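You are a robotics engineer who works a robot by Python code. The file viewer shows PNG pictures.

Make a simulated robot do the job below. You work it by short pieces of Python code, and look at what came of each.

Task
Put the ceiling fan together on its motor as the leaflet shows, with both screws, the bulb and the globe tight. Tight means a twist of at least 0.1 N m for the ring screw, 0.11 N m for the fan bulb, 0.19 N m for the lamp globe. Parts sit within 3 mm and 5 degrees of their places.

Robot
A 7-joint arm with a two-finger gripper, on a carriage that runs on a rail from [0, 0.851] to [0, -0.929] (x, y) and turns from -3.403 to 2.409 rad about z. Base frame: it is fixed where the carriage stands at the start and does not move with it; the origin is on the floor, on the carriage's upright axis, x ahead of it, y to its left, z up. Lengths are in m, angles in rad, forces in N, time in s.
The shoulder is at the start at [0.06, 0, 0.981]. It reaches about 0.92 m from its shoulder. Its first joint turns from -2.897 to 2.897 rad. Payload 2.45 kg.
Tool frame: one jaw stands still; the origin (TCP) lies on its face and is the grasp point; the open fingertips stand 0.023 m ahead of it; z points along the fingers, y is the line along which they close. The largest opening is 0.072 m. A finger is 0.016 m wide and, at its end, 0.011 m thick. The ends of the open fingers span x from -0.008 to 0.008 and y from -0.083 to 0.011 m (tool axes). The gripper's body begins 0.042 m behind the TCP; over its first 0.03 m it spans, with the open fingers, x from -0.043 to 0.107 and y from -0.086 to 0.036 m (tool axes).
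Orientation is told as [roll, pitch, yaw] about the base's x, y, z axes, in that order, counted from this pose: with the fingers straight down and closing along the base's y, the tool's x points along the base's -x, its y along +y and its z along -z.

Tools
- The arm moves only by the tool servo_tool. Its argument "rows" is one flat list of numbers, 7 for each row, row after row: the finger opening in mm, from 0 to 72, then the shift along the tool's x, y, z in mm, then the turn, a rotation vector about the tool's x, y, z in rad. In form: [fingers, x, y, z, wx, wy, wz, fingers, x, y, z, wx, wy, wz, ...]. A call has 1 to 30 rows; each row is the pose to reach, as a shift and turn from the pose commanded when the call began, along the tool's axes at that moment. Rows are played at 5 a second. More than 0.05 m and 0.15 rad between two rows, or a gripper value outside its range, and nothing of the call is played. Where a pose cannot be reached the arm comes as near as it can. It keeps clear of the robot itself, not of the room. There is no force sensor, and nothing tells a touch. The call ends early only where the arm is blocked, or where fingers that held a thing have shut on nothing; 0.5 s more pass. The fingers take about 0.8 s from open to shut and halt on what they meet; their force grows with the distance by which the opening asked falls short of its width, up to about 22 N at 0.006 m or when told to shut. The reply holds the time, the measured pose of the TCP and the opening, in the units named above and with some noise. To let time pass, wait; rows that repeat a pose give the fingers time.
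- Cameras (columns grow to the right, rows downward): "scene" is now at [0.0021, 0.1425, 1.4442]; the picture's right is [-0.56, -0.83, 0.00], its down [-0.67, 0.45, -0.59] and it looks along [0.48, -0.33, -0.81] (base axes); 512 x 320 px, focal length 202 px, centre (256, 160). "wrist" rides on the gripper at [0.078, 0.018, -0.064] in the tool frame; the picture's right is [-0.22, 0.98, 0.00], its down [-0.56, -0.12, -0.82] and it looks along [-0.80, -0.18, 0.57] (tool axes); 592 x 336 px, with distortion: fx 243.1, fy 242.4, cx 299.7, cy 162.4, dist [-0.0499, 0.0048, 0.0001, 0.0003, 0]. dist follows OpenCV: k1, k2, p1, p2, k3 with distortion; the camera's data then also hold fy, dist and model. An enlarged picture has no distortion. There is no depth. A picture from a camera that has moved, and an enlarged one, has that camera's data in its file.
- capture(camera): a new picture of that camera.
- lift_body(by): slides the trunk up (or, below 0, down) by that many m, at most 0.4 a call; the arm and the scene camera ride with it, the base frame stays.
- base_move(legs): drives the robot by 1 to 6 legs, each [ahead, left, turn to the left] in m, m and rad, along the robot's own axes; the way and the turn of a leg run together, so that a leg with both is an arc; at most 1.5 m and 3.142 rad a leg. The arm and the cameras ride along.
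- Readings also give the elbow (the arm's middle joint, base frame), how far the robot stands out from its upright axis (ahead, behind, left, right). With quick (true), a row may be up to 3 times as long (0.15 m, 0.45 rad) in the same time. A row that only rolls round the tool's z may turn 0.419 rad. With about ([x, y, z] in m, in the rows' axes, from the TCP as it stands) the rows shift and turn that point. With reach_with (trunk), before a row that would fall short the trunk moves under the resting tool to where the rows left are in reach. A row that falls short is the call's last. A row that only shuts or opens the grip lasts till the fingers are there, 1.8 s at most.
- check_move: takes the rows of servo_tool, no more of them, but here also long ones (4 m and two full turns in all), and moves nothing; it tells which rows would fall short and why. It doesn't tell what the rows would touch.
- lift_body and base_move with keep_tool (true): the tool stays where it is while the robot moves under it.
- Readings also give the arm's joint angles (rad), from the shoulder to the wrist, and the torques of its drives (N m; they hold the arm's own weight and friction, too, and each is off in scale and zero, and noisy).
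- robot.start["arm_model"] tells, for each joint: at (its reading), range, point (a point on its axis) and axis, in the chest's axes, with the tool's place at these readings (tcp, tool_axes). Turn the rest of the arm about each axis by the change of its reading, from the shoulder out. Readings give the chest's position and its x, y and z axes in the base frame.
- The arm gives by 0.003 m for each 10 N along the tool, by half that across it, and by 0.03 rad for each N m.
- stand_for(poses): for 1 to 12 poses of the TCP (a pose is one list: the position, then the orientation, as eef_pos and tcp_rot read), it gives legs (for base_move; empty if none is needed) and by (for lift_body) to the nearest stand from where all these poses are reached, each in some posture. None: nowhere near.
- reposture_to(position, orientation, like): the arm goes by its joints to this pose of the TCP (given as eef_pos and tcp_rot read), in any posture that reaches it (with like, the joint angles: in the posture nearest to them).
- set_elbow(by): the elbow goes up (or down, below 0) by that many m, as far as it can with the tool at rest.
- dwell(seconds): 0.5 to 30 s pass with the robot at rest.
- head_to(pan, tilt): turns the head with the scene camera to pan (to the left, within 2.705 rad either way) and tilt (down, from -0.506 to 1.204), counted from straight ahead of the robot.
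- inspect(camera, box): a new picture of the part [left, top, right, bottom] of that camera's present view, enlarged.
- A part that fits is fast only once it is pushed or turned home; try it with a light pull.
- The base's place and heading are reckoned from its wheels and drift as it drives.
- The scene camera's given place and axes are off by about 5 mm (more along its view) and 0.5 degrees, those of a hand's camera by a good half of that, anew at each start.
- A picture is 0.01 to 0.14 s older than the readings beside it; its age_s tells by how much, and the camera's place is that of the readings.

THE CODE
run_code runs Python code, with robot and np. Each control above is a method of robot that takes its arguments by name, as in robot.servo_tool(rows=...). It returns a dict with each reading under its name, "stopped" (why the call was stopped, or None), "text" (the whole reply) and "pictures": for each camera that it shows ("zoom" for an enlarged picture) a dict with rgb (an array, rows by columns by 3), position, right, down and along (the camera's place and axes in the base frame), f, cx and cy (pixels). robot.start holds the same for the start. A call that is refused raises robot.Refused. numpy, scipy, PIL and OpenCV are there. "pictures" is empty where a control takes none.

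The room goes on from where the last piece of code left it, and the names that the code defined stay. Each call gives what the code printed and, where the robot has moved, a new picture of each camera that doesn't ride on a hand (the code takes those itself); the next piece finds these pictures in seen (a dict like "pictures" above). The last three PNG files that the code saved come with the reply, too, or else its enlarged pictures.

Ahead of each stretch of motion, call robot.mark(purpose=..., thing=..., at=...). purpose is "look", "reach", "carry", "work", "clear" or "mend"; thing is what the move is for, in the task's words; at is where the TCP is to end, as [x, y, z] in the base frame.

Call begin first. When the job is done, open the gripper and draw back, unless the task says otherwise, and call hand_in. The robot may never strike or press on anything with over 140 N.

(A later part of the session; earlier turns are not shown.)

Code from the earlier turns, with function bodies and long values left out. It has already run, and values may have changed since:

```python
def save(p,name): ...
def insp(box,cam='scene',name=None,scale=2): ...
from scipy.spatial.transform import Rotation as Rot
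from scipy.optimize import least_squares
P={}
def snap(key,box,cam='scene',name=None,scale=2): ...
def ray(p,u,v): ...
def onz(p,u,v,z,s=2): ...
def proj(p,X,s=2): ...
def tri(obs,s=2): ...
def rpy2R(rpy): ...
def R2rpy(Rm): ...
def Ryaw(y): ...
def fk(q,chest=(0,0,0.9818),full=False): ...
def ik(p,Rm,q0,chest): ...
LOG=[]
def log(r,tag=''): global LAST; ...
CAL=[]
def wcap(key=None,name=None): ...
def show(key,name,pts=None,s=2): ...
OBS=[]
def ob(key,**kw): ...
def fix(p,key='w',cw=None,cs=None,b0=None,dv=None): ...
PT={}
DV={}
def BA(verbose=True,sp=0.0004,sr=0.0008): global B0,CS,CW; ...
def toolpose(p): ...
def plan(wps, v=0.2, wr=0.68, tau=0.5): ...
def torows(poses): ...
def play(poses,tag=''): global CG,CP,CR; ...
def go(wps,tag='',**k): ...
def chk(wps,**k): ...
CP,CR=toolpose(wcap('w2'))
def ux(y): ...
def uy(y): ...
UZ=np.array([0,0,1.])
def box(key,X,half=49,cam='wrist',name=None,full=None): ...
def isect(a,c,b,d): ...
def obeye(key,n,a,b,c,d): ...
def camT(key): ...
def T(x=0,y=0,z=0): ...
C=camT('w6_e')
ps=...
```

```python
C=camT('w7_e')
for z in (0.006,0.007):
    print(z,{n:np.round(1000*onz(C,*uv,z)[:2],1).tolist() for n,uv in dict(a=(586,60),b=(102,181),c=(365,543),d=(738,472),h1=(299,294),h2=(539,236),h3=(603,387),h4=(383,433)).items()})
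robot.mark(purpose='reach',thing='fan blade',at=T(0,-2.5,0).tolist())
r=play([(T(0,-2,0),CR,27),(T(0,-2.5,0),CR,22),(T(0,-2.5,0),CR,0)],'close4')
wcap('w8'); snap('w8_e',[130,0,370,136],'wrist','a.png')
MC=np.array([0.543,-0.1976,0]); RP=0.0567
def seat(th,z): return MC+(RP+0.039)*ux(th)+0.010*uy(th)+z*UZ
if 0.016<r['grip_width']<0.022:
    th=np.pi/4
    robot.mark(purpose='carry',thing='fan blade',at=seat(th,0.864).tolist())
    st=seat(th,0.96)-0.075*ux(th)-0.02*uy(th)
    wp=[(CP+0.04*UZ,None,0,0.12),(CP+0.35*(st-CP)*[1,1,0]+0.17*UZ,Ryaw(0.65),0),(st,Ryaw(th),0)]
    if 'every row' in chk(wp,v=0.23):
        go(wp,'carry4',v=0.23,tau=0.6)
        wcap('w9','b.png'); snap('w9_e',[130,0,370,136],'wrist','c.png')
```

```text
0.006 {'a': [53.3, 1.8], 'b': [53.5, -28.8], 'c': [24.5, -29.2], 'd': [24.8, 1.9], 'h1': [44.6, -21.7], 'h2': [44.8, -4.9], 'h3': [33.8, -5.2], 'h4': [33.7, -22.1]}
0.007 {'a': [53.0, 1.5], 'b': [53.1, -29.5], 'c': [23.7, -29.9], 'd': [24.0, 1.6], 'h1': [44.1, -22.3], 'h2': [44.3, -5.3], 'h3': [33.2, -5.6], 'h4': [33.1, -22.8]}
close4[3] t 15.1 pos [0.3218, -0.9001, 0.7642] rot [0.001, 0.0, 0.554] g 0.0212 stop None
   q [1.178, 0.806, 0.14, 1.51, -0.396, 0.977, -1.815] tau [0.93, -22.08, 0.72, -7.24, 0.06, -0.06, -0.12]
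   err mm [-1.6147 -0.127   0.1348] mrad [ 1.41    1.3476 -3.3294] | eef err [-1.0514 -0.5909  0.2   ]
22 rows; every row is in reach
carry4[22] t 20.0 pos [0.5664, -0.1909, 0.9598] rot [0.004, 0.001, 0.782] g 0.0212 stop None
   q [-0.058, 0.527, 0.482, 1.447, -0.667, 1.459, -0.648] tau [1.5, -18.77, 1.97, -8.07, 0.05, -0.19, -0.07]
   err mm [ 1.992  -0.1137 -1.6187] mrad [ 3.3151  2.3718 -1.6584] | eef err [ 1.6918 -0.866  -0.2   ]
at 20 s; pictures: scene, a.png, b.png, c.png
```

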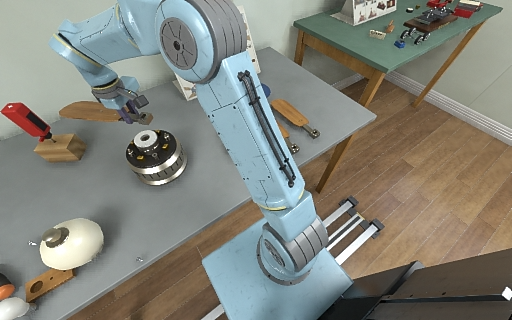

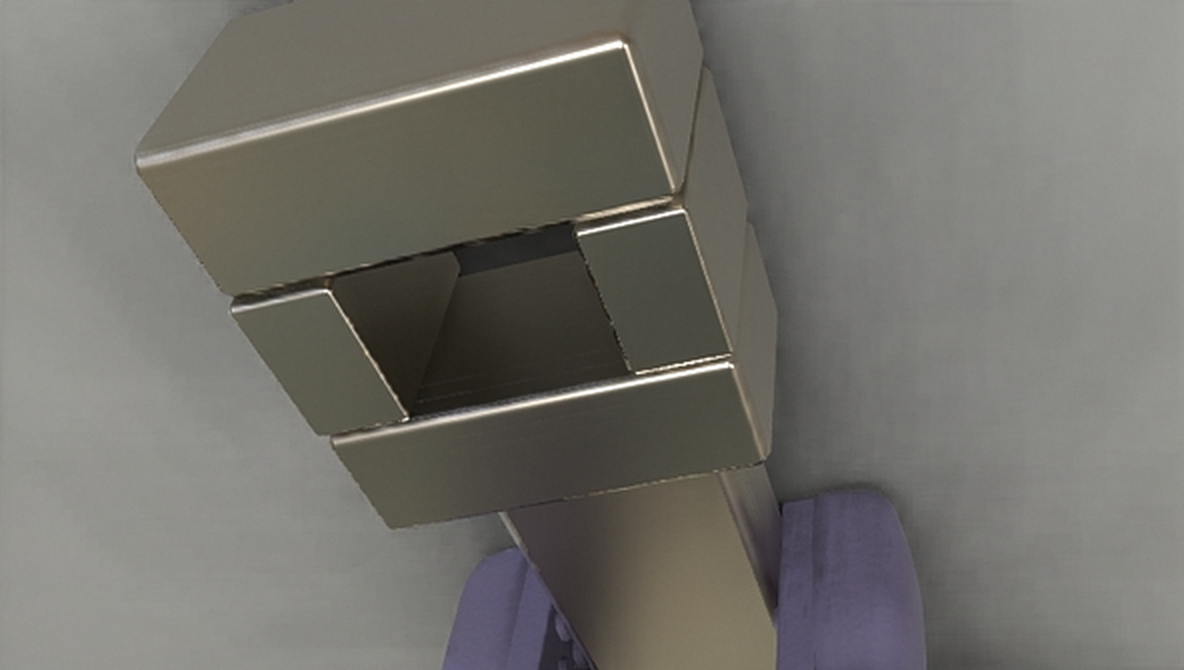

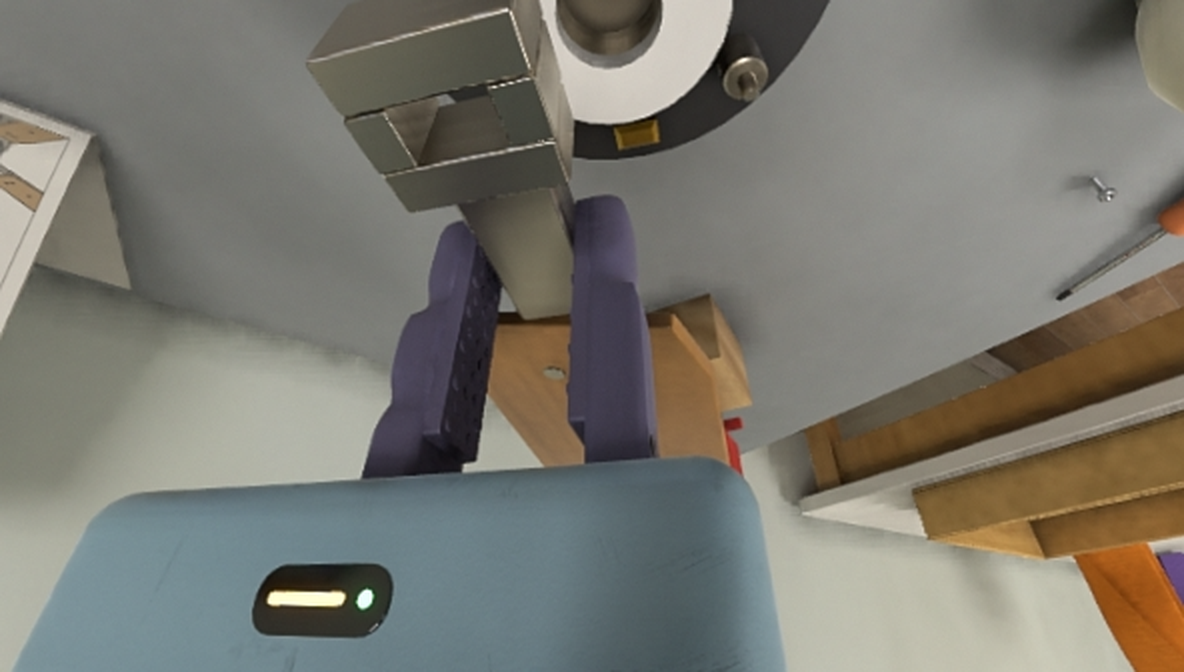

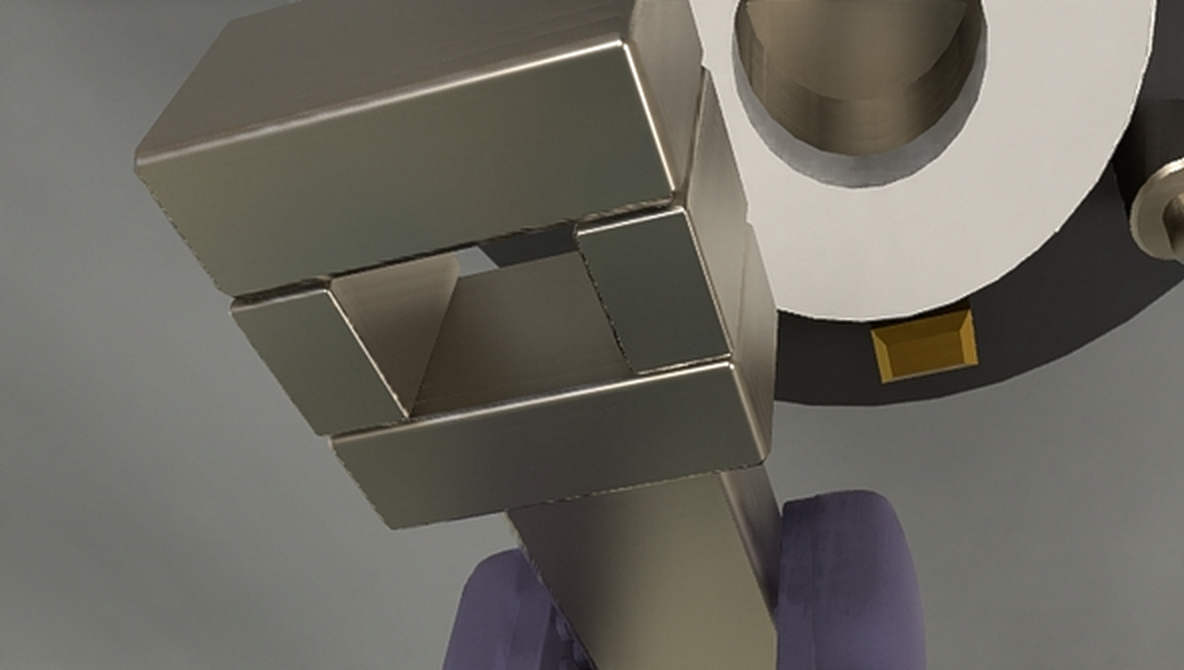

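```python
snap('w9_p',[295,22,394,78],'wrist','a.png'); snap('w9_s',[493,65,592,121],'wrist','b.png'); snap('s9_m',[95,85,215,165],'scene','c.png'); snap('w9_k',[300,135,420,225],'wrist')
```

```text
at 20 s; pictures: a.png, b.png, c.png
```

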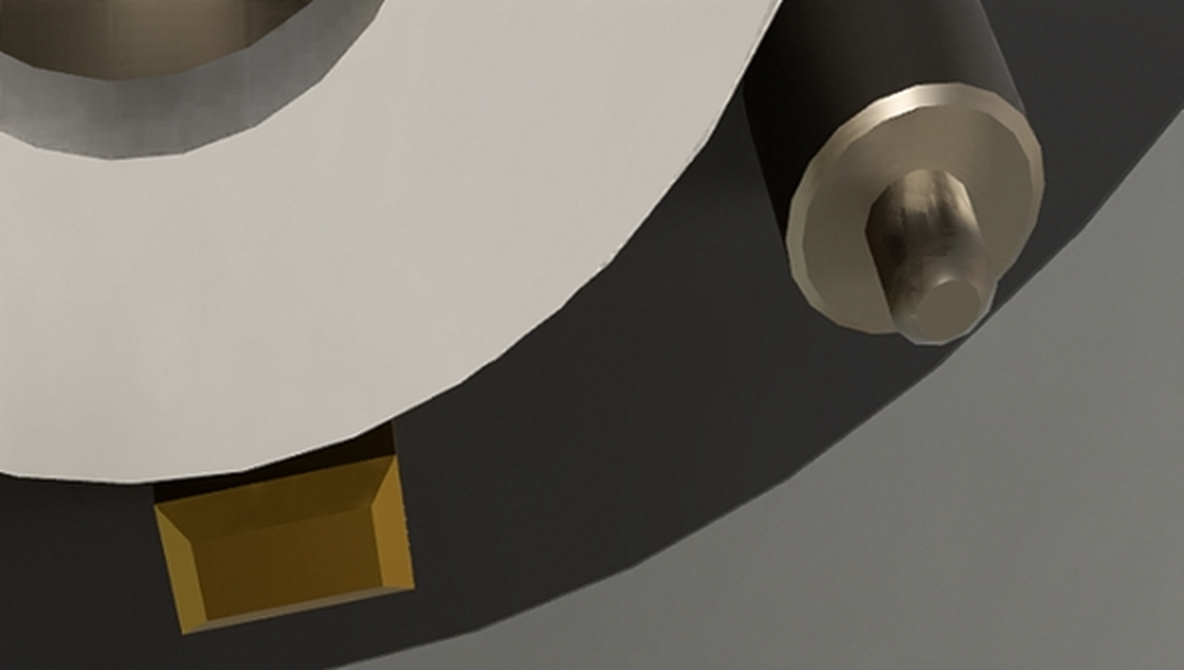

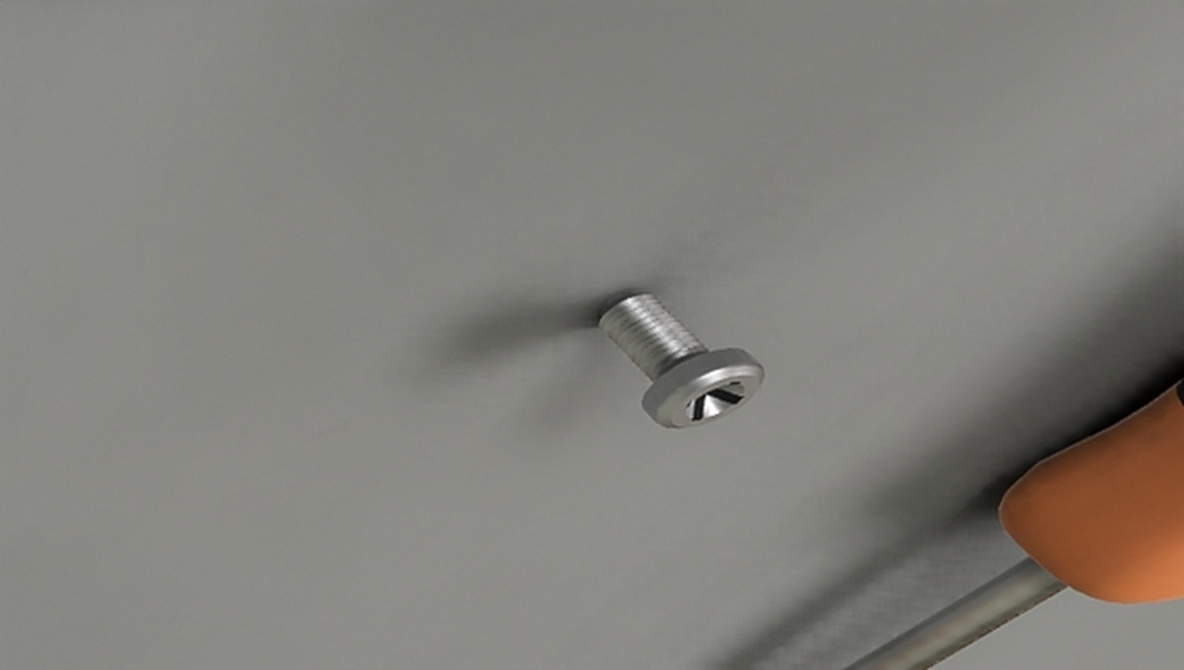

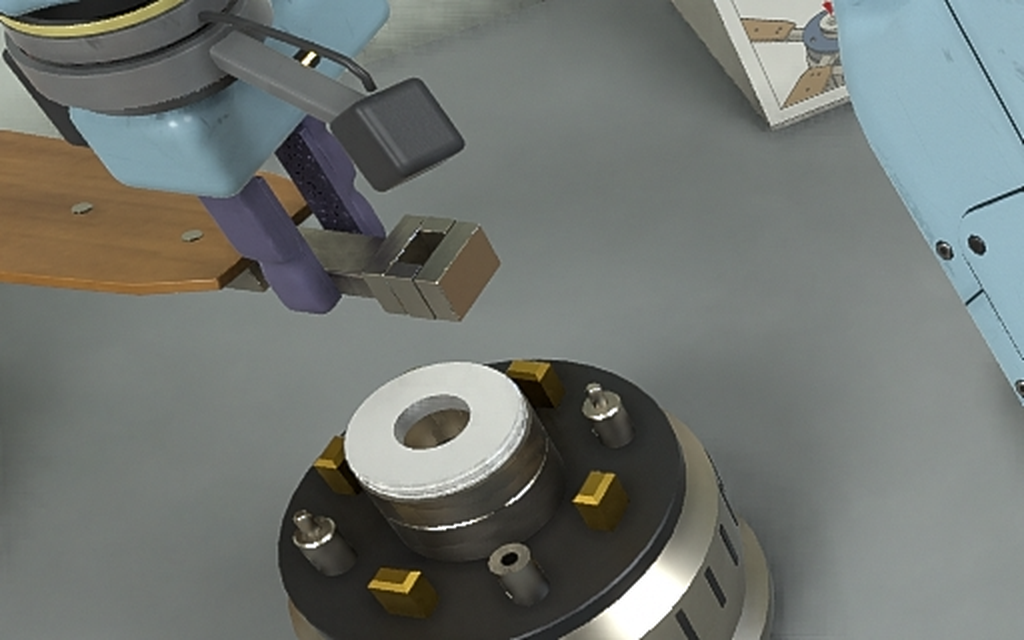

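```python
ob('w9_p',pinL=(950,308),p45=isect((192,544),(383,586),(370,507),(206,621))); ob('w9_s',sc1=(715,402)); ob('s0_motor',p45=(315,201))
ob('s9_m',bossN=(510,558),pinL=(300,513),pinR=(593,386),sock=(432,422),p135=(394,578),pm135=(595,485),pm45=(528,369))
obeye('w6_e3','e3',(972,424),(651,335),(247,544),(550,612)); ob('w6_e3',e3ab=(820,201),e3bb=(508,106))
ob('w4_r3',b3r=(422,227),b3l=(585,263),b3m=(138,451),b2m=(1086,469))
OBS=[o for o in OBS if o[1] not in ('e1','e2','e3','e4')]
BA(['bossN','pinL','pinR','sock','p45','p135','pm135','pm45','sc1','e3a','e3ab','e3bb','k2','cap','cross'],sp=0.0006,sr=0.0012)
print(DV['w9'])
W=fix(P['w9_p'],'w9',dv=DV['w9'])
q=np.array([onz(W,*uv,PT['p45'][2]) for uv in [(192,544),(370,507),(383,586),(206,621)]]); q2=np.array([onz(W,*uv,PT['p45'][2]-0.002) for uv in [(155,506),(395,454),(415,588),(182,634)]])
Rb=np.array([ux(th),uy(th),UZ]); print(1000*(q-PT['p45'])@Rb.T, 1000*(q2-PT['p45'])@Rb.T)
C=camT('w9_e')
for z in (0.006,0.007):
    print(z,{n:np.round(1000*onz(C,*uv,z)[:2],1).tolist() for n,uv in dict(a=(625,40),b=(135,162),c=(389,531),d=(766,462),h1=(329,279),h2=(575,221),h3=(634,374),h4=(412,419)).items()})
for z in (0.025,0.026): print(1000*onz(C,459,277,z),1000*onz(C,230,20,z),1000*onz(C,778,310,z))
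```

```text
w0_motor {'p135': (np.float64(-3.4), np.float64(2.1))}
finger mm [-0.4747 -0.2189]
finger mm [-0.0812  0.1082]
finger mm [-0.1479  0.3045]
finger mm [ 0.4489 -0.3542]
finger mm [0.5079 0.205 ]
CW [ 0.0035 -0.0017  0.0017  0.002   0.0017  0.0012] [0.0006 0.0004 0.001  0.0016 0.0015 0.0015] 
CS [ 0.0016 -0.0007  0.0015  0.0014 -0.      0.0065] B0 [-0.0002  0.0005  0.0012]
bossN [ 0.485  -0.1986  0.8589] [0.0012 0.0008 0.0015]
cap [0.3832 0.0725 0.8506] [0.0012 0.0012 0.0016]
cross [0.7921 0.074  0.9659] [0.0017 0.0015 0.0019]
e3a [ 0.3136 -0.7327  0.7571] [0.0009 0.0006 0.0009]
e3ab [ 0.3132 -0.7327  0.7381] [0.0009 0.0007 0.0009]
e3bb [ 0.3134 -0.7642  0.738 ] [0.0009 0.0007 0.0009]
k2 [0.7369 0.0439 0.7409] [0.0017 0.0013 0.0022]
p135 [ 0.5004 -0.1594  0.8603] [0.0014 0.0009 0.0017]
p45 [ 0.5796 -0.1599  0.8595] [0.0012 0.0009 0.0018]
pinL [ 0.5415 -0.1417  0.869 ] [0.0011 0.0009 0.0016]
pinR [ 0.5423 -0.2558  0.8681] [0.0013 0.0008 0.0015]
pm135 [ 0.5018 -0.2375  0.8584] [0.0012 0.0008 0.0015]
pm45 [ 0.591  -0.238   0.8481] [0.0054 0.0009 0.0053]
sc1 [0.4831 0.1947 0.7591] [0.0013 0.0014 0.0018]
sock [ 0.5414 -0.1985  0.885 ] [0.0012 0.0009 0.0015]
[ 0.     -0.     -0.0001  0.0001  0.0002  0.0002]
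[[-2.8721 -5.7674  0.    ]
 [-2.9303  5.8795  0.    ]
 [ 2.9602  5.9627  0.    ]
 [ 2.956  -5.903   0.    ]] [[-4.807  -7.7897 -2.    ]
 [-4.9808  7.8968 -2.    ]
 [ 4.9612  7.9984 -2.    ]
 [ 4.9594 -7.8525 -2.    ]]
0.006 {'a': [53.9, 4.3], 'b': [54.1, -26.1], 'c': [25.3, -26.6], 'd': [25.3, 4.2], 'h1': [45.2, -19.2], 'h2': [45.2, -2.3], 'h3': [34.4, -2.7], 'h4': [34.4, -19.4]}
0.007 {'a': [53.5, 4.0], 'b': [53.8, -26.8], 'c': [24.5, -27.3], 'd': [24.5, 4.0], 'h1': [44.7, -19.7], 'h2': [44.8, -2.7], 'h3': [33.8, -3.0], 'h4': [33.8, -20.0]}
[ 34.1017 -19.9097  25.    ] [ 54.3857 -26.1935  25.    ] [25.6315  4.6997 25.    ]
[ 33.6082 -20.3788  26.    ] [ 54.1247 -26.7347  26.    ] [25.0409  4.5126 26.    ]
at 20 s; pictures: none, as the robot has not moved
```

```python
EYE=np.array([0.0396,-0.0111,0.025])
tgt=PT['p45']-Ryaw(th)@EYE
robot.mark(purpose='carry',thing='fan blade',at=(tgt-0.02*UZ).tolist())
st=tgt+0.014*UZ-0.024*uy(th)-np.array([0.0015,-0.0005,-0.001])
go([(st+0.035*UZ,None,0),(st,None,0,0.08)],'hover',v=0.12,tau=0.4)
wcap('w10','a.png'); snap('w10_p',[230,0,350,68],'wrist','b.png'); snap('s10_m',[100,105,185,165],'scene','c.png')
```

```text
hover[8] t 21.8 pos [0.6164, -0.1417, 0.9003] rot [0.004, 0.001, 0.782] g 0.0212 stop None
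   q [-0.175, 0.735, 0.443, 1.253, -0.723, 1.447, -0.59] tau [1.25, -22.35, 2.22, -8.0, -0.01, -0.17, -0.07]
   err mm [ 1.7846 -0.9616 -0.0054] mrad [ 3.6643  1.9865 -2.2013] | eef err [ 1.1362 -1.1996  0.7722]
at 22 s; pictures: scene, a.png, b.png, c.png
```

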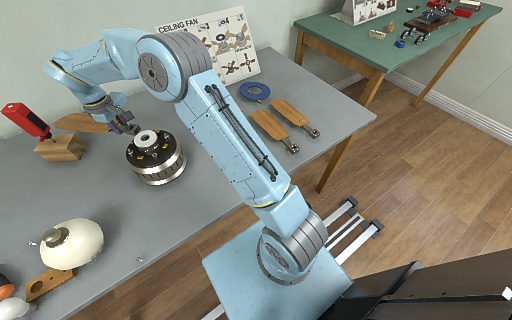

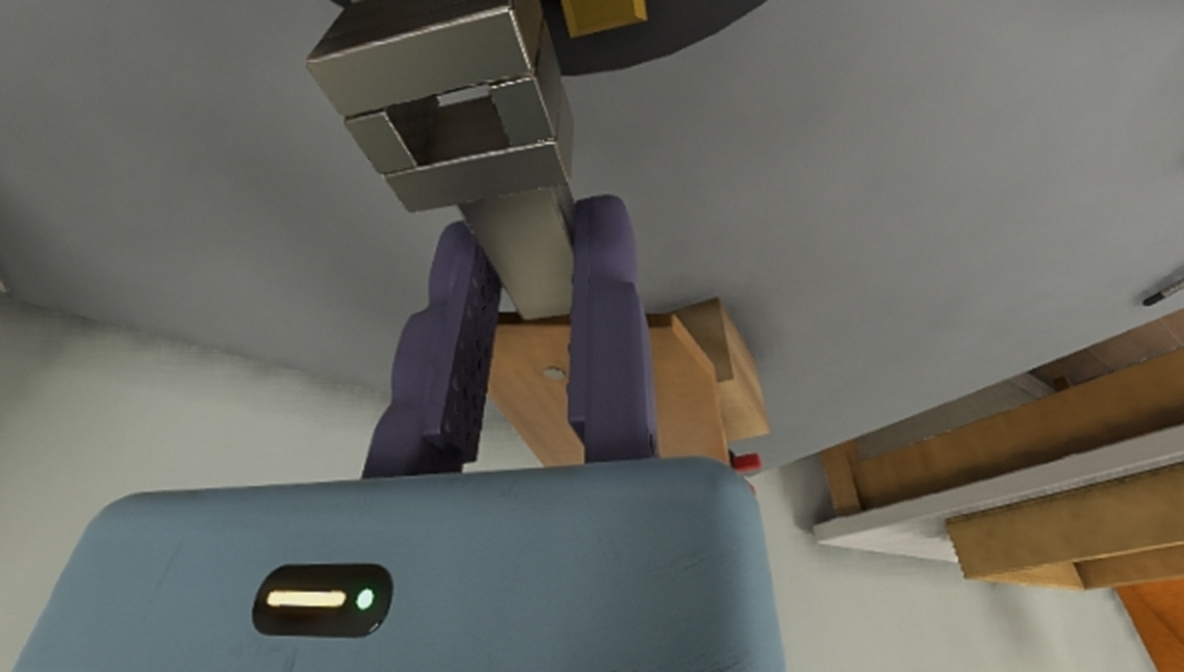

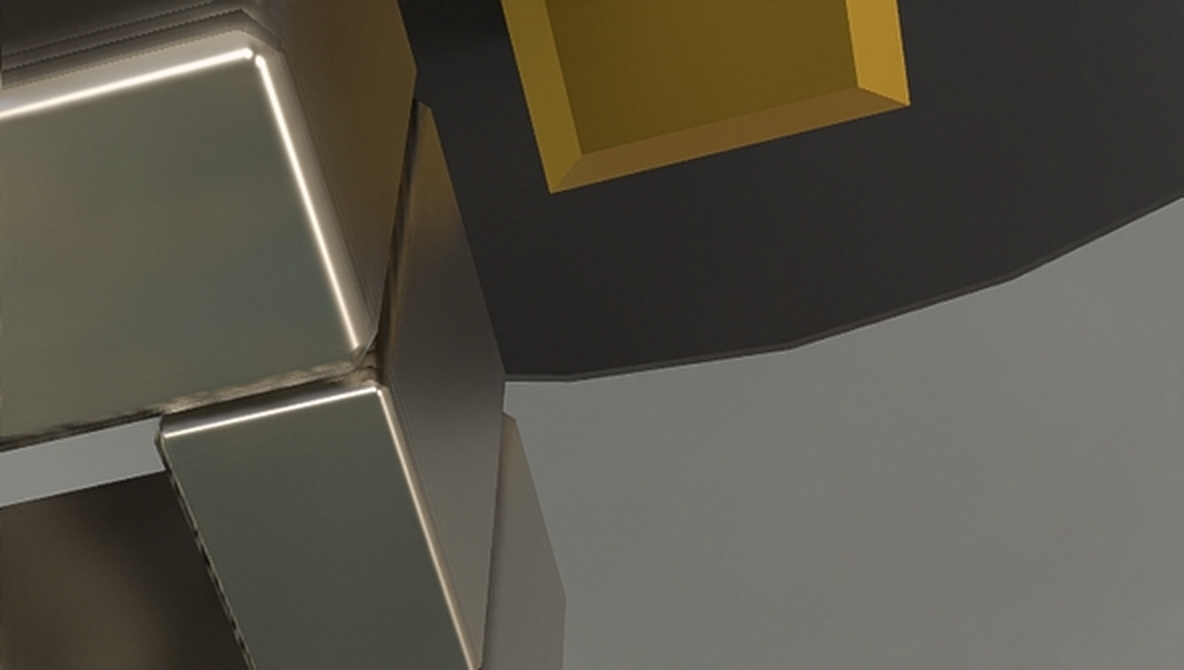

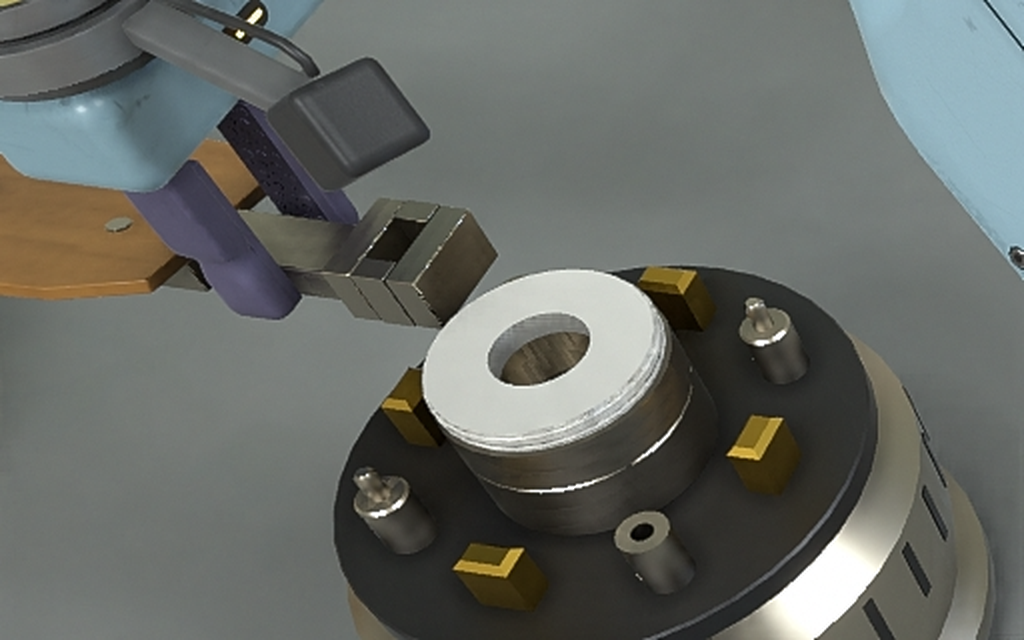

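```python
C=camT('w10_p')
for z in (0.039,0.041,0.043):
    a=onz(C,582,154,z);b=onz(C,858,87,z);c=onz(C,551,193,z+0.002);d=onz(C,910,104,z+0.002)
    print(z,1000*a,1000*b,1000*c,1000*d,'w',1000*np.linalg.norm(a-b),1000*np.linalg.norm(c-d),'ctr',1000*(a+b)/2+[3,0,0],1000*(c+d)/2+[5,0,0])
ob('w9_p',p45c=(206,621),p45d=(383,586),p45cc=(182,634),p45dd=(415,588)); ob('w10_p',p45c=(582,154),p45d=(858,87),p45cc=(551,193),p45dd=(910,104))
snap('w10_k',[320,140,440,250],'wrist','a.png'); show('w9_k','b.png')
```

```text
0.039 [36.0242  7.7276 39.    ] [36.019  19.2552 39.    ] [34.0105  5.7832 41.    ] [34.1069 21.2263 41.    ] w 11.527678537440341 15.443358965756376 ctr [39.0216 13.4914 39.    ] [39.0587 13.5048 41.    ]
0.041 [35.2117  7.4648 41.    ] [35.2063 19.2202 41.    ] [33.1746  5.4879 43.    ] [33.2729 21.2301 43.    ] w 11.755347628873649 15.742454799874984 ctr [38.209  13.3425 41.    ] [38.2238 13.359  43.    ]
0.043 [34.3991  7.2021 43.    ] [34.3936 19.1851 43.    ] [32.3388  5.1926 45.    ] [32.4389 21.2339 45.    ] w 11.983016720306956 16.041550633993587 ctr [37.3963 13.1936 43.    ] [37.3889 13.2132 45.    ]
at 22 s; pictures: a.png, b.png
```

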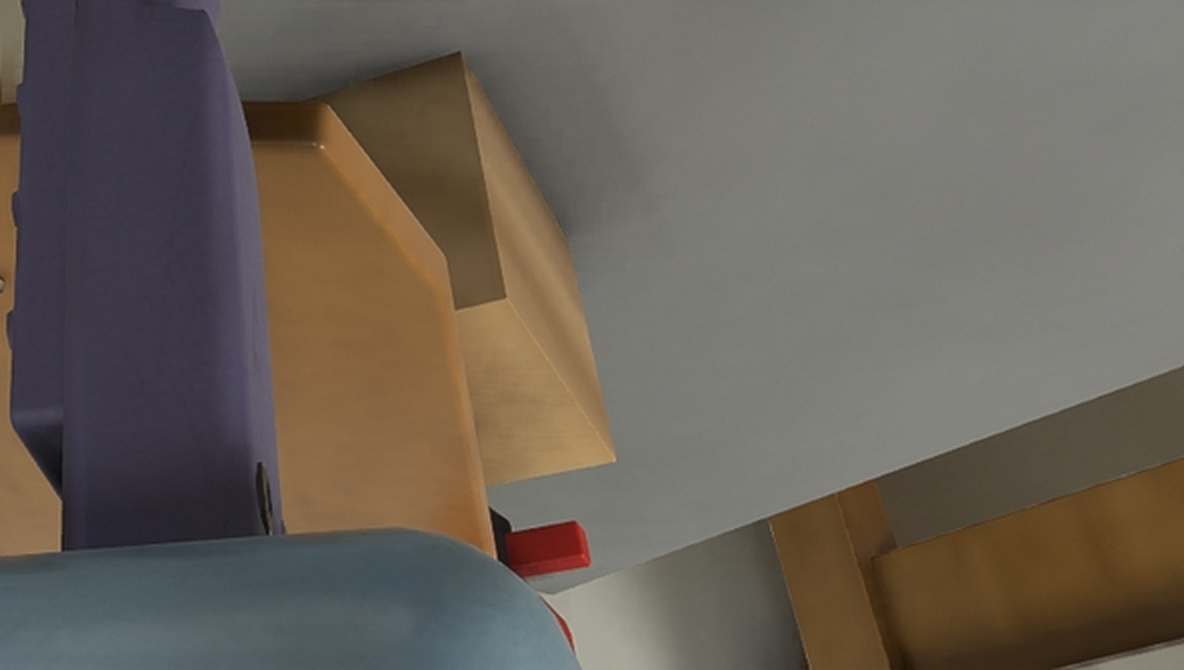

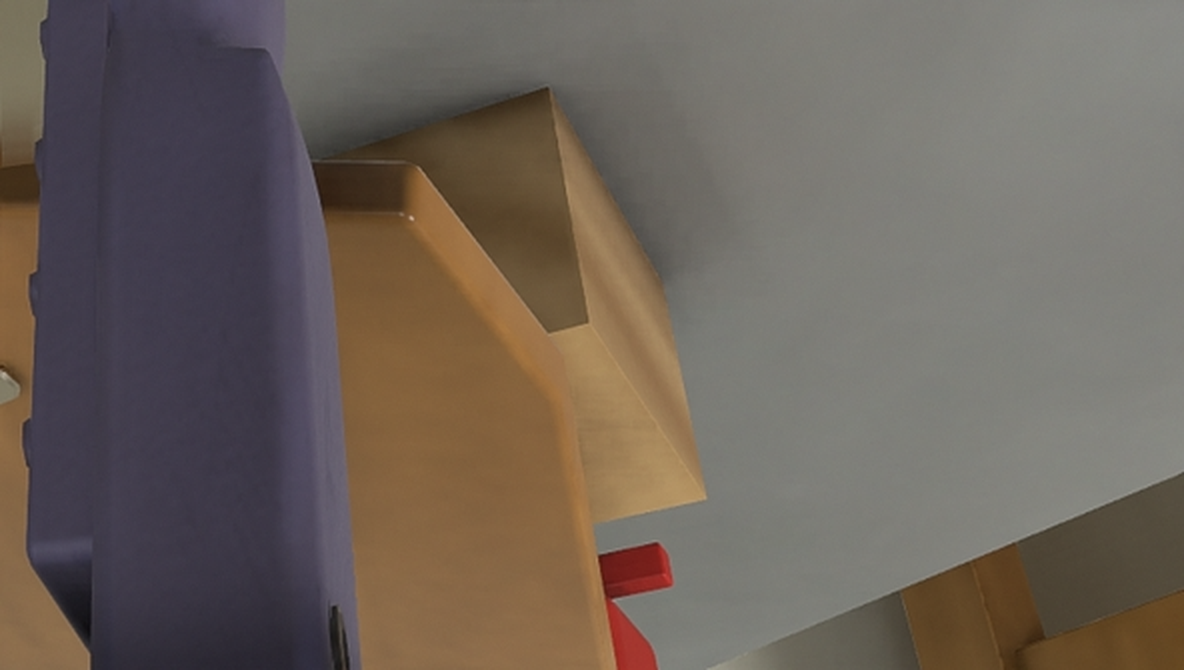

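```python
ob('w10_k',k2=(462,51),k1=(507,298),k3=(615,461)); ob('w9_k',k2=(550,87),k1=(590,323),k3=(707,498))
robot.mark(purpose='carry',thing='fan blade',at=T(-1.8,24.4,36).tolist())
go([(T(-1.8,24.4,9),None,0,0.05),(T(-1.8,24.4,24),None,0,0.02)],'ins',tau=0.3)
wcap('w11'); snap('w11_e',[130,0,370,136],'wrist','b.png'); snap('s11_m',[100,105,185,165],'scene','c.png')
```

```text
ins[8] t 24.2 pos [0.601, -0.1209, 0.8746] rot [0.0, 0.003, 0.786] g 0.0212 stop None
   q [-0.19, 0.745, 0.475, 1.328, -0.728, 1.361, -0.487] tau [-0.15, -21.39, 2.75, -8.14, 0.43, 0.06, -0.05]
   err mm [ 1.3455 -0.8783 -1.2862] mrad [ 0.3035  1.0527 -0.337 ] | eef err [ 1.7168  1.0742 -0.9278]
at 24 s; pictures: scene, b.png, c.png
```

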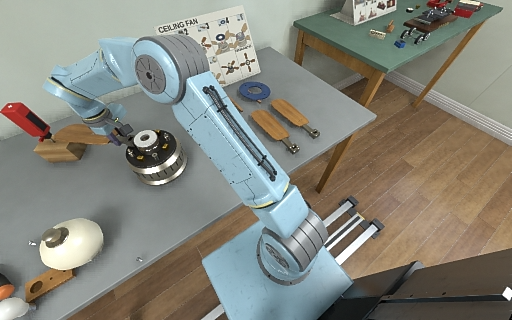

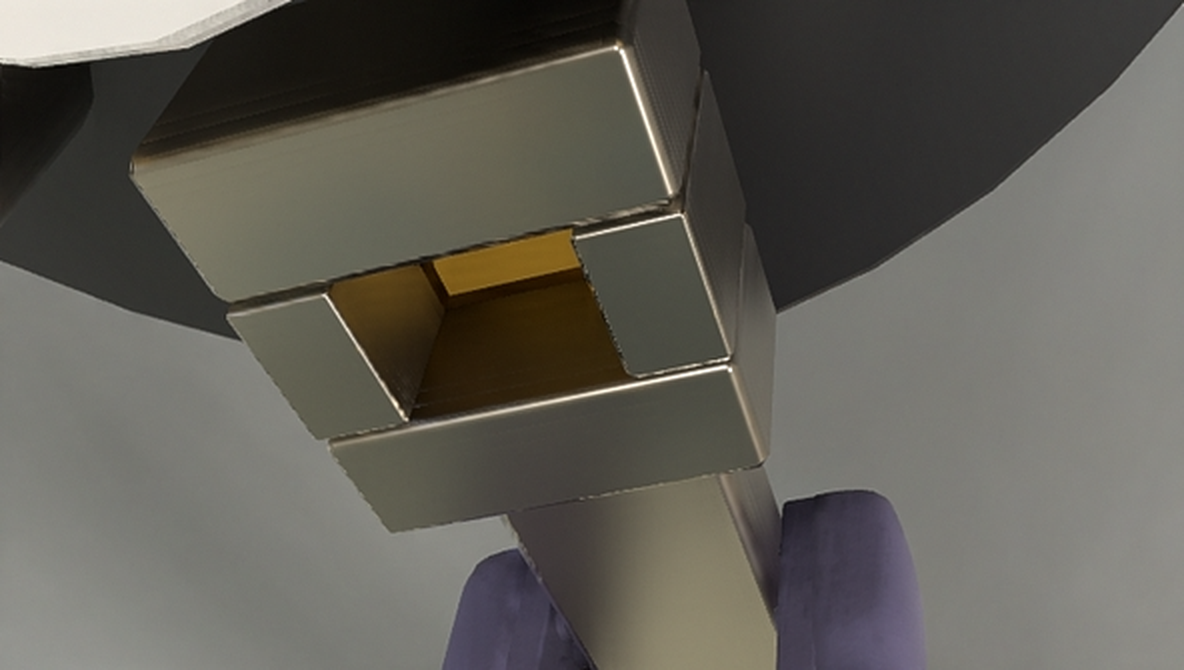

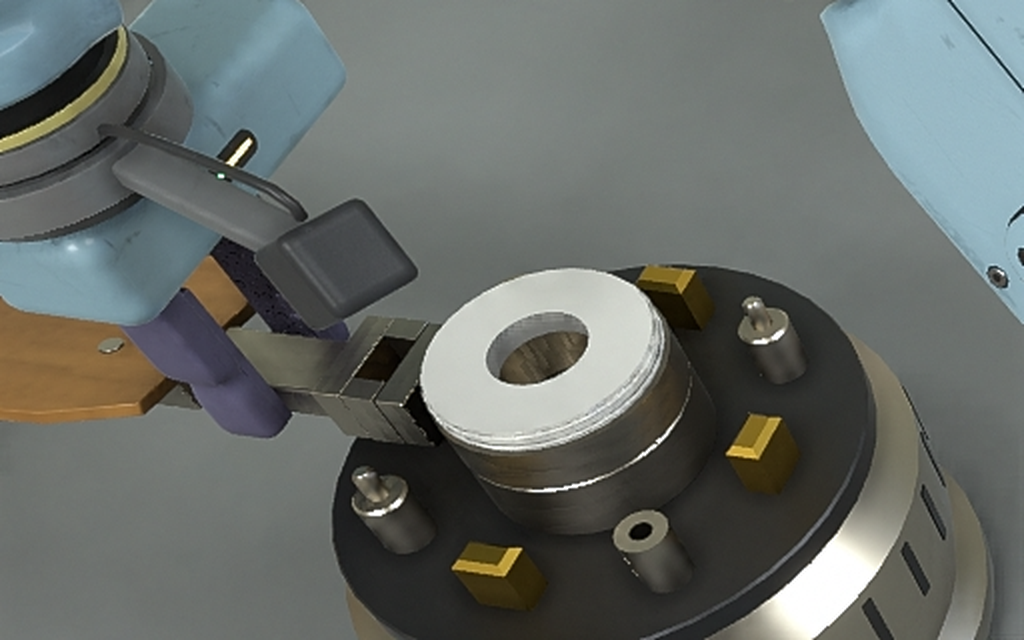

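```python
def wrench(r,r0,full=False):
    pts,ax,Rt=fk(r['joint angles'],(0,0,0),True); J=np.array([np.r_[np.cross(ax[i],pts[-1]+0.02*Rt[:,2]-pts[i]),ax[i]] for i in range(7)])
    d=np.array(r['joint torques'])-np.array(r0['joint torques']); wt=1/np.array([0.3,0.4,0.2,0.2,0.06,0.06,0.04])
    if not full: J=J[:,:3]
    return np.linalg.lstsq(J*wt[:,None],d*wt,rcond=None)[0]   # force that the tool exerts
r0=LOG[-2][1]; print(wrench(LAST,r0))
C=camT('w11_e'); 
for z in (0.017,0.018,0.019): print(1000*onz(C,449,296,z))
go([(T(0,-0.4,12.5),None,0,0.02)],'seat',tau=0.3); print(wrench(LAST,r0))
wcap('w12'); snap('w12_e',[130,0,370,136],'wrist','b.png'); snap('s12_m',[100,105,185,165],'scene','c.png')
```

```text
[-1.4663  1.4761 -0.1845]
[ 36.836  -17.6163  17.    ]
[ 36.3272 -18.1039  18.    ]
[ 35.8184 -18.5914  19.    ]
seat[5] t 25.4 pos [0.6007, -0.1226, 0.867] rot [-0.003, 0.001, 0.784] g 0.0216 stop None
   q [-0.192, 0.752, 0.471, 1.339, -0.728, 1.339, -0.471] tau [-0.21, -18.21, 3.21, -5.79, 0.74, -0.26, -0.06]
   err mm [0.521  0.0892 5.4378] mrad [-2.2557 -0.9127 -1.0711] | eef err [ 1.134  -0.3429  3.9722]
[-0.9645  3.7656 -7.3432]
at 25 s; pictures: scene, b.png, c.png
```

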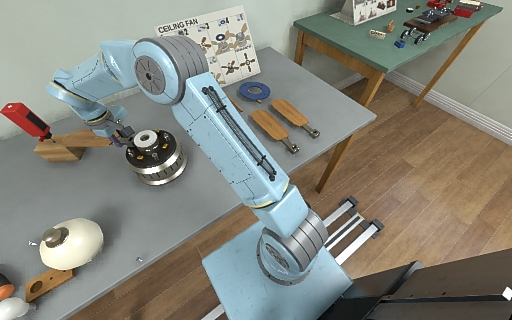

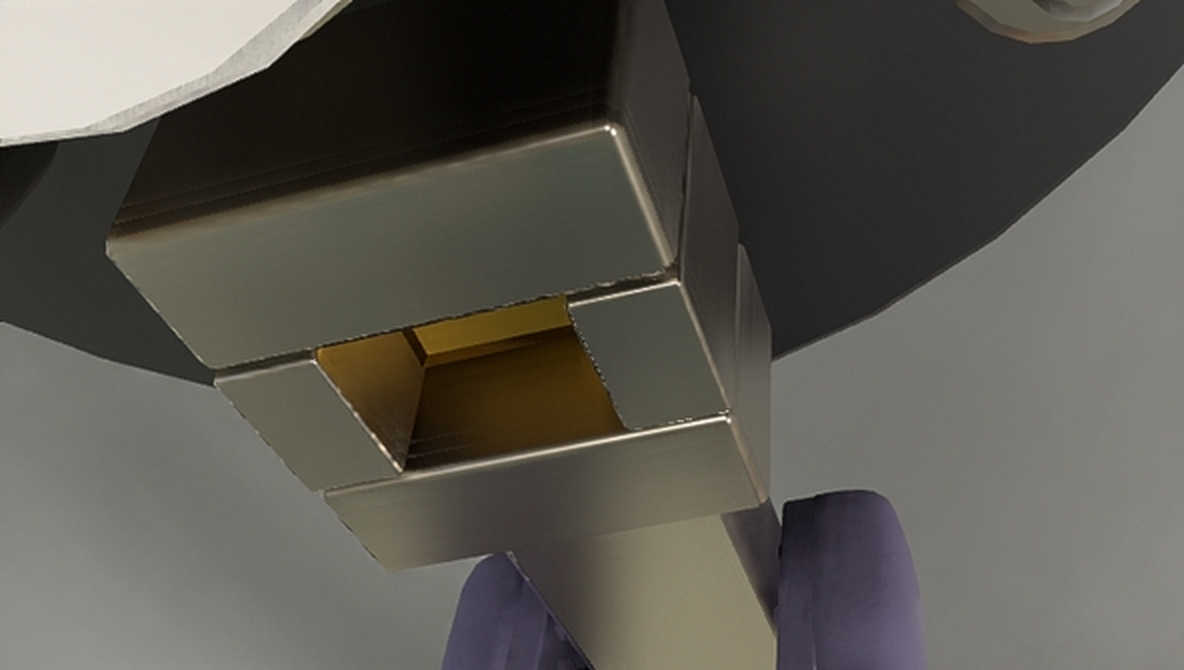

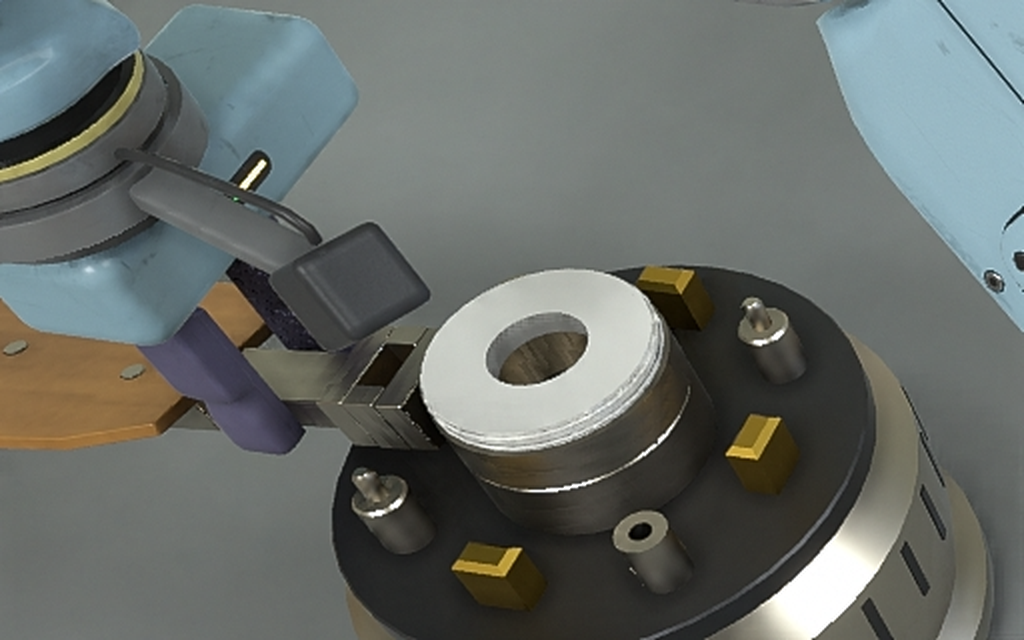

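```python
def pnp(C,X,uv,x0,prior=None):
    X=np.array(X,float)/1000; uv=np.array(uv,float)
    def f(x):
        e=(proj(C,Rot.from_rotvec(x[3:]).apply(X)+x[:3])-uv).ravel()
        return e if prior is None else np.r_[e,(x-x0)/np.array(prior)]
    s=least_squares(f,np.array(x0,float),x_scale=0.001); return s.x,s.fun
C9=camT('w9_e'); uv9=[(625,40),(135,162),(389,531),(766,462),(329,279),(575,221),(634,374),(412,419)]
EM=np.array([1000*onz(C9,*uv,0.006) for uv in uv9])-[39.6,-11.1,6]
x,e=pnp(camT('w12_e'),EM,[(614,123),(106,248),(386,571),(763,506),(314,349),(566,294),(628,431),(406,470)],[0.039,-0.011,0.003,0,0,0]); print(x,np.degrees(x[3:]),e)
XE=x
C=camT('w12_e')
for z in (0.009,0.010,0.011): print(1000*onz(C,429,357,z))
print(wrench(LAST,r0,True))
snap('s12_b',[20,105,130,170],'scene','a.png'); wcap('w12','b.png')
```

```text
[ 0.0383 -0.0115  0.0012 -0.0064  0.1119 -0.0047] [-0.3649  6.4086 -0.2689] [-0.9397  2.34    0.8411 -2.0368 -0.6148  0.3256  1.7614 -1.2171 -0.1595  0.3375 -0.5866 -1.124   1.4031 -1.6376 -1.4885  2.8817]
[ 36.9888 -17.3667   9.    ]
[ 36.4251 -17.9055  10.    ]
[ 35.8613 -18.4443  11.    ]
[-2.135   2.0925 -7.3939  0.5072 -0.2324 -0.0064]
at 25 s; pictures: a.png, b.png
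```

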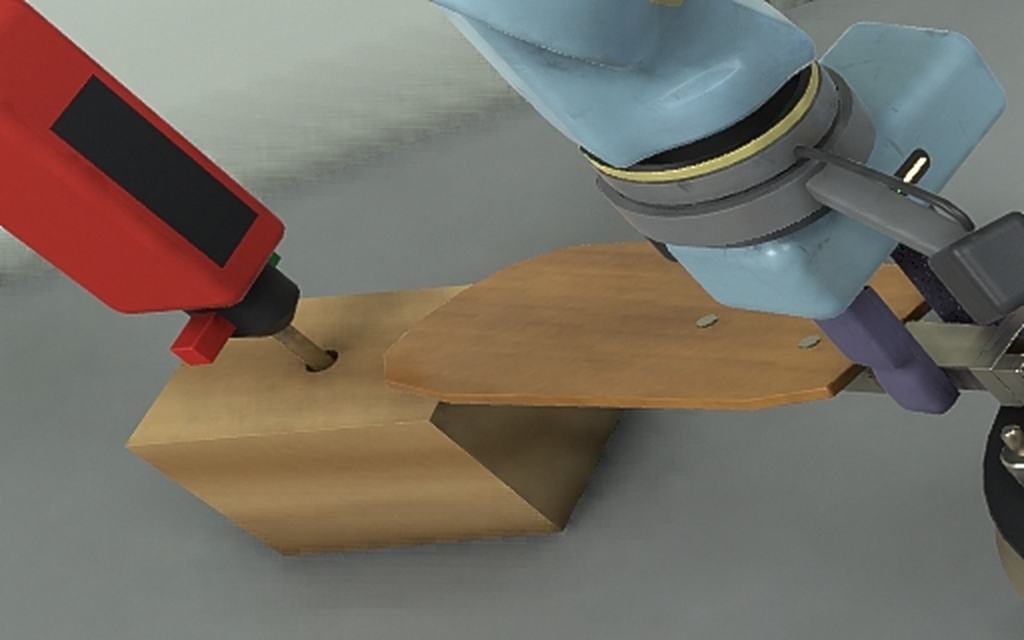

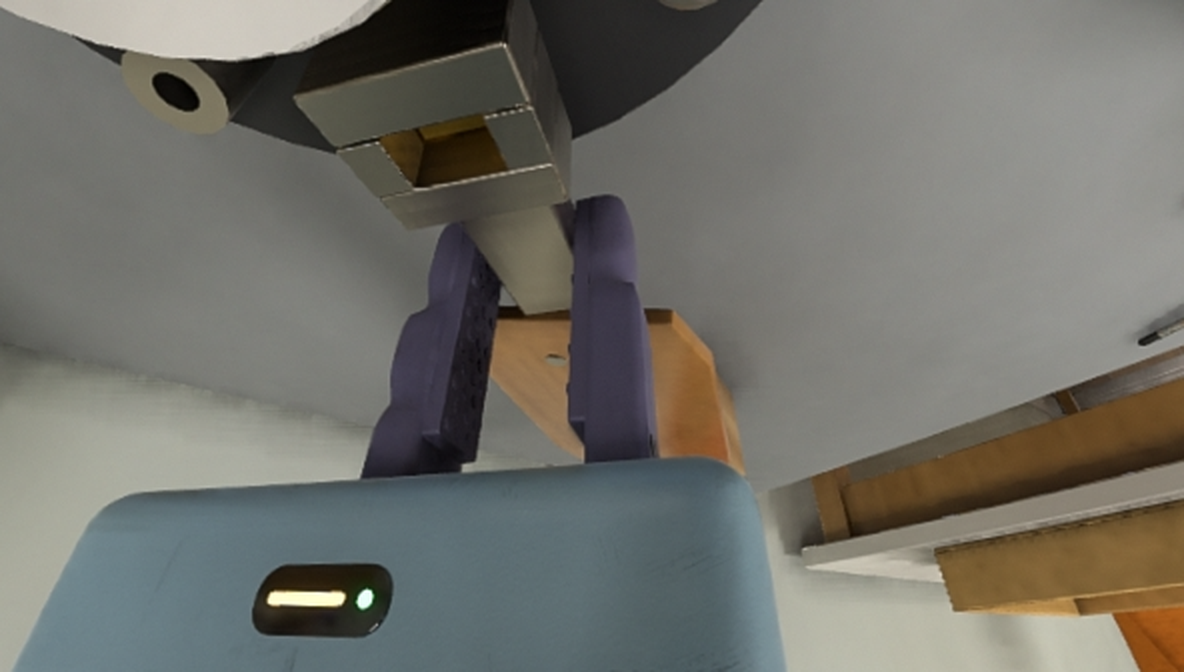

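```python
def rot_about(p,Rm,c_tool,rv_tool):
    c=p+Rm@np.array(c_tool); R2=Rm@Rot.from_rotvec(rv_tool).as_matrix(); return c-R2@np.array(c_tool),R2
p1=T(0,-0.9,-4.0); hc=[0.0394,-0.0115,0.015]
p2,R2=rot_about(p1,CR,hc,[0,XE[4],0]); print(p2-p1)
assert p2[2]>p1[2]
robot.mark(purpose='mend',thing='fan blade',at=p2.tolist())
go([(p1,None,0,0.02),(p2,R2,0,0.02,0.2)],'level',tau=0.3); print(wrench(LAST,r0))
wcap('w13'); snap('w13_e',[130,0,370,136],'wrist','b.png'); snap('s13_m',[100,105,185,165],'scene','c.png')
```

```text
[ 0.001   0.001  -0.0045]
Traceback (most recent call last):
  File "code33", line 6, in <module>
    assert p2[2]>p1[2]
           ^^^^^^^^^^^
AssertionError
at 25 s; pictures: none, as the robot has not moved
```

```python
p2,R2=rot_about(p1,CR,hc,[0,-XE[4],0]); print(p2-p1)
assert p2[2]>p1[2]
robot.mark(purpose='mend',thing='fan blade',at=p2.tolist())
go([(p1,None,0,0.02),(p2,R2,0,0.02,0.2)],'level',tau=0.3); print(wrench(LAST,r0))
wcap('w13'); snap('w13_e',[130,0,370,136],'wrist','b.png'); snap('s13_m',[100,105,185,165],'scene','c.png')
```

```text
[-0.0014 -0.0014  0.0043]
level[6] t 26.7 pos [0.5988, -0.1227, 0.8711] rot [-0.002, -0.109, 0.79] g 0.0212 stop None
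   q [-0.141, 0.705, 0.508, 1.436, -0.667, 1.155, -0.41] tau [0.95, -21.51, 3.24, -7.64, 0.29, -0.17, -0.05]
   err mm [0.4012 1.8451 0.6278] mrad [-3.0251 -0.8353  4.9389] | eef err [-0.0445  1.5515 -0.2318]
[-0.6058  1.6332 -0.9533]
at 27 s; pictures: scene, b.png, c.png
```

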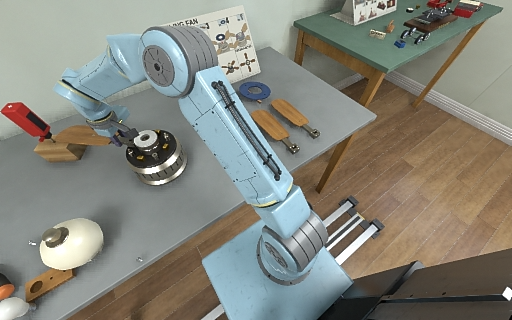

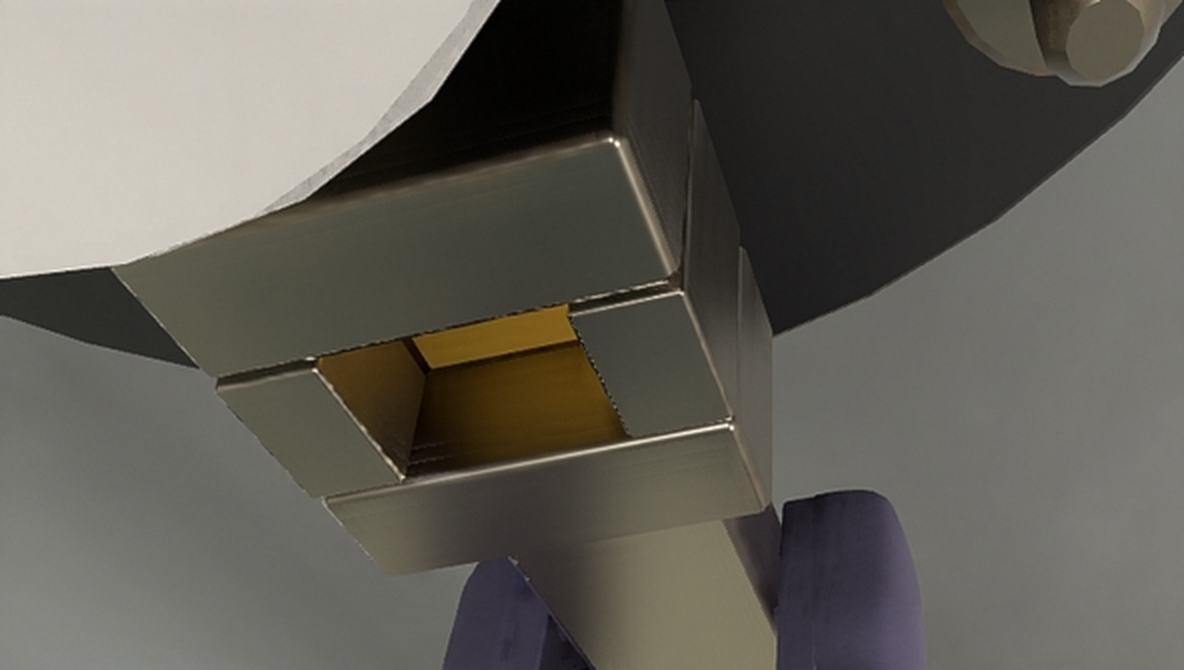

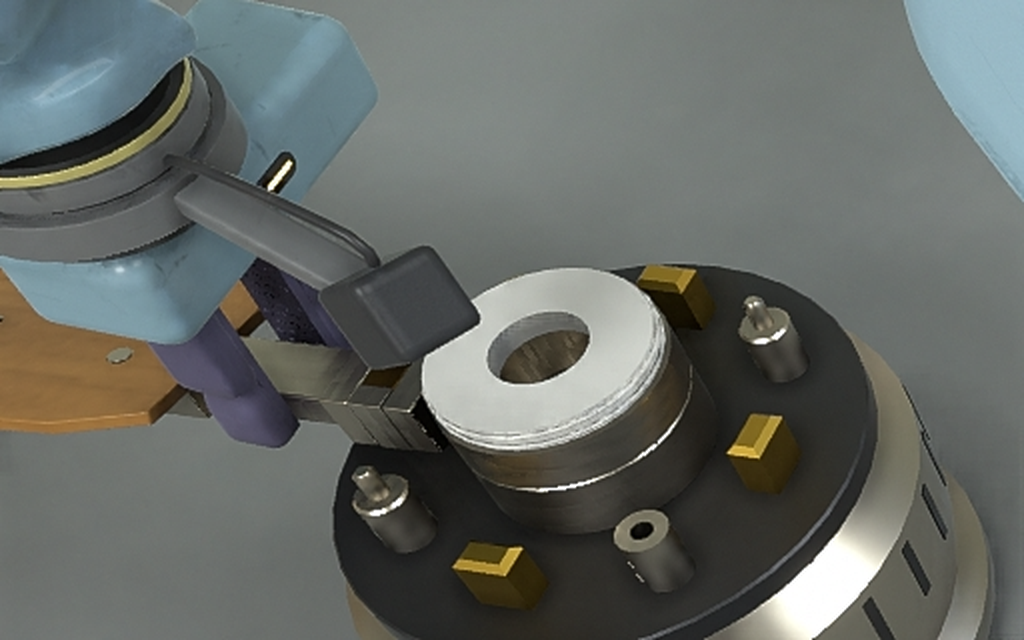

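```python
idx=[0,2,3,4,5,6,7]
XE,e=pnp(camT('w13_e'),EM[idx],[(617,136),(388,576),(766,511),(317,359),(568,304),(630,438),(408,478)],XE); print(XE,np.degrees(XE[3:]),e)
def in_frame(C,x):
    Rm=Rot.from_rotvec(x[3:]).as_matrix(); q=dict(C); q.update(position=Rm.T@(C['position']-x[:3]),right=Rm.T@C['right'],down=Rm.T@C['down'],along=Rm.T@C['along']); return q
CE=in_frame(camT('w13_e'),XE)
for z in (0.008,0.009,0.010): print(1000*onz(CE,429,371,z)+[3,6,0])
robot.mark(purpose='work',thing='fan blade',at=(CP-0.01*UZ).tolist())
go([(CP-0.004*UZ-0.0003*uy(th),None,0,0.015)],'seat',tau=0.2); print(wrench(LAST,r0))
wcap('w14'); snap('w14_e',[130,0,370,136],'wrist','b.png'); snap('s14_m',[100,105,185,165],'scene','c.png')
```

```text
[ 0.0378 -0.0115  0.001  -0.0081  0.1165 -0.0035] [-0.4618  6.677  -0.1982] [-0.7985  1.6978 -0.2457  0.3665  0.1938  0.2644  0.1696 -1.2424  0.1674 -1.5139  1.5112 -1.1164 -0.8414  1.471 ]
[ 0.0367 -0.7066  8.    ]
[-0.7102 -1.3106  9.    ]
[-1.4571 -1.9146 10.    ]
seat[3] t 27.9 pos [0.5983, -0.1255, 0.8673] rot [0.0, -0.109, 0.789] g 0.0212 stop None
   q [-0.14, 0.709, 0.506, 1.44, -0.665, 1.147, -0.405] tau [1.35, -20.85, 2.27, -7.76, -0.05, -0.27, -0.14]
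   err mm [ 0.2563  0.9781 -1.0382] mrad [-3.4162 -0.178   2.769 ] | eef err [-0.7566 -1.0364 -0.0318]
[ 0.7535  0.5522 -2.0484]
at 28 s; pictures: scene, b.png, c.png
```

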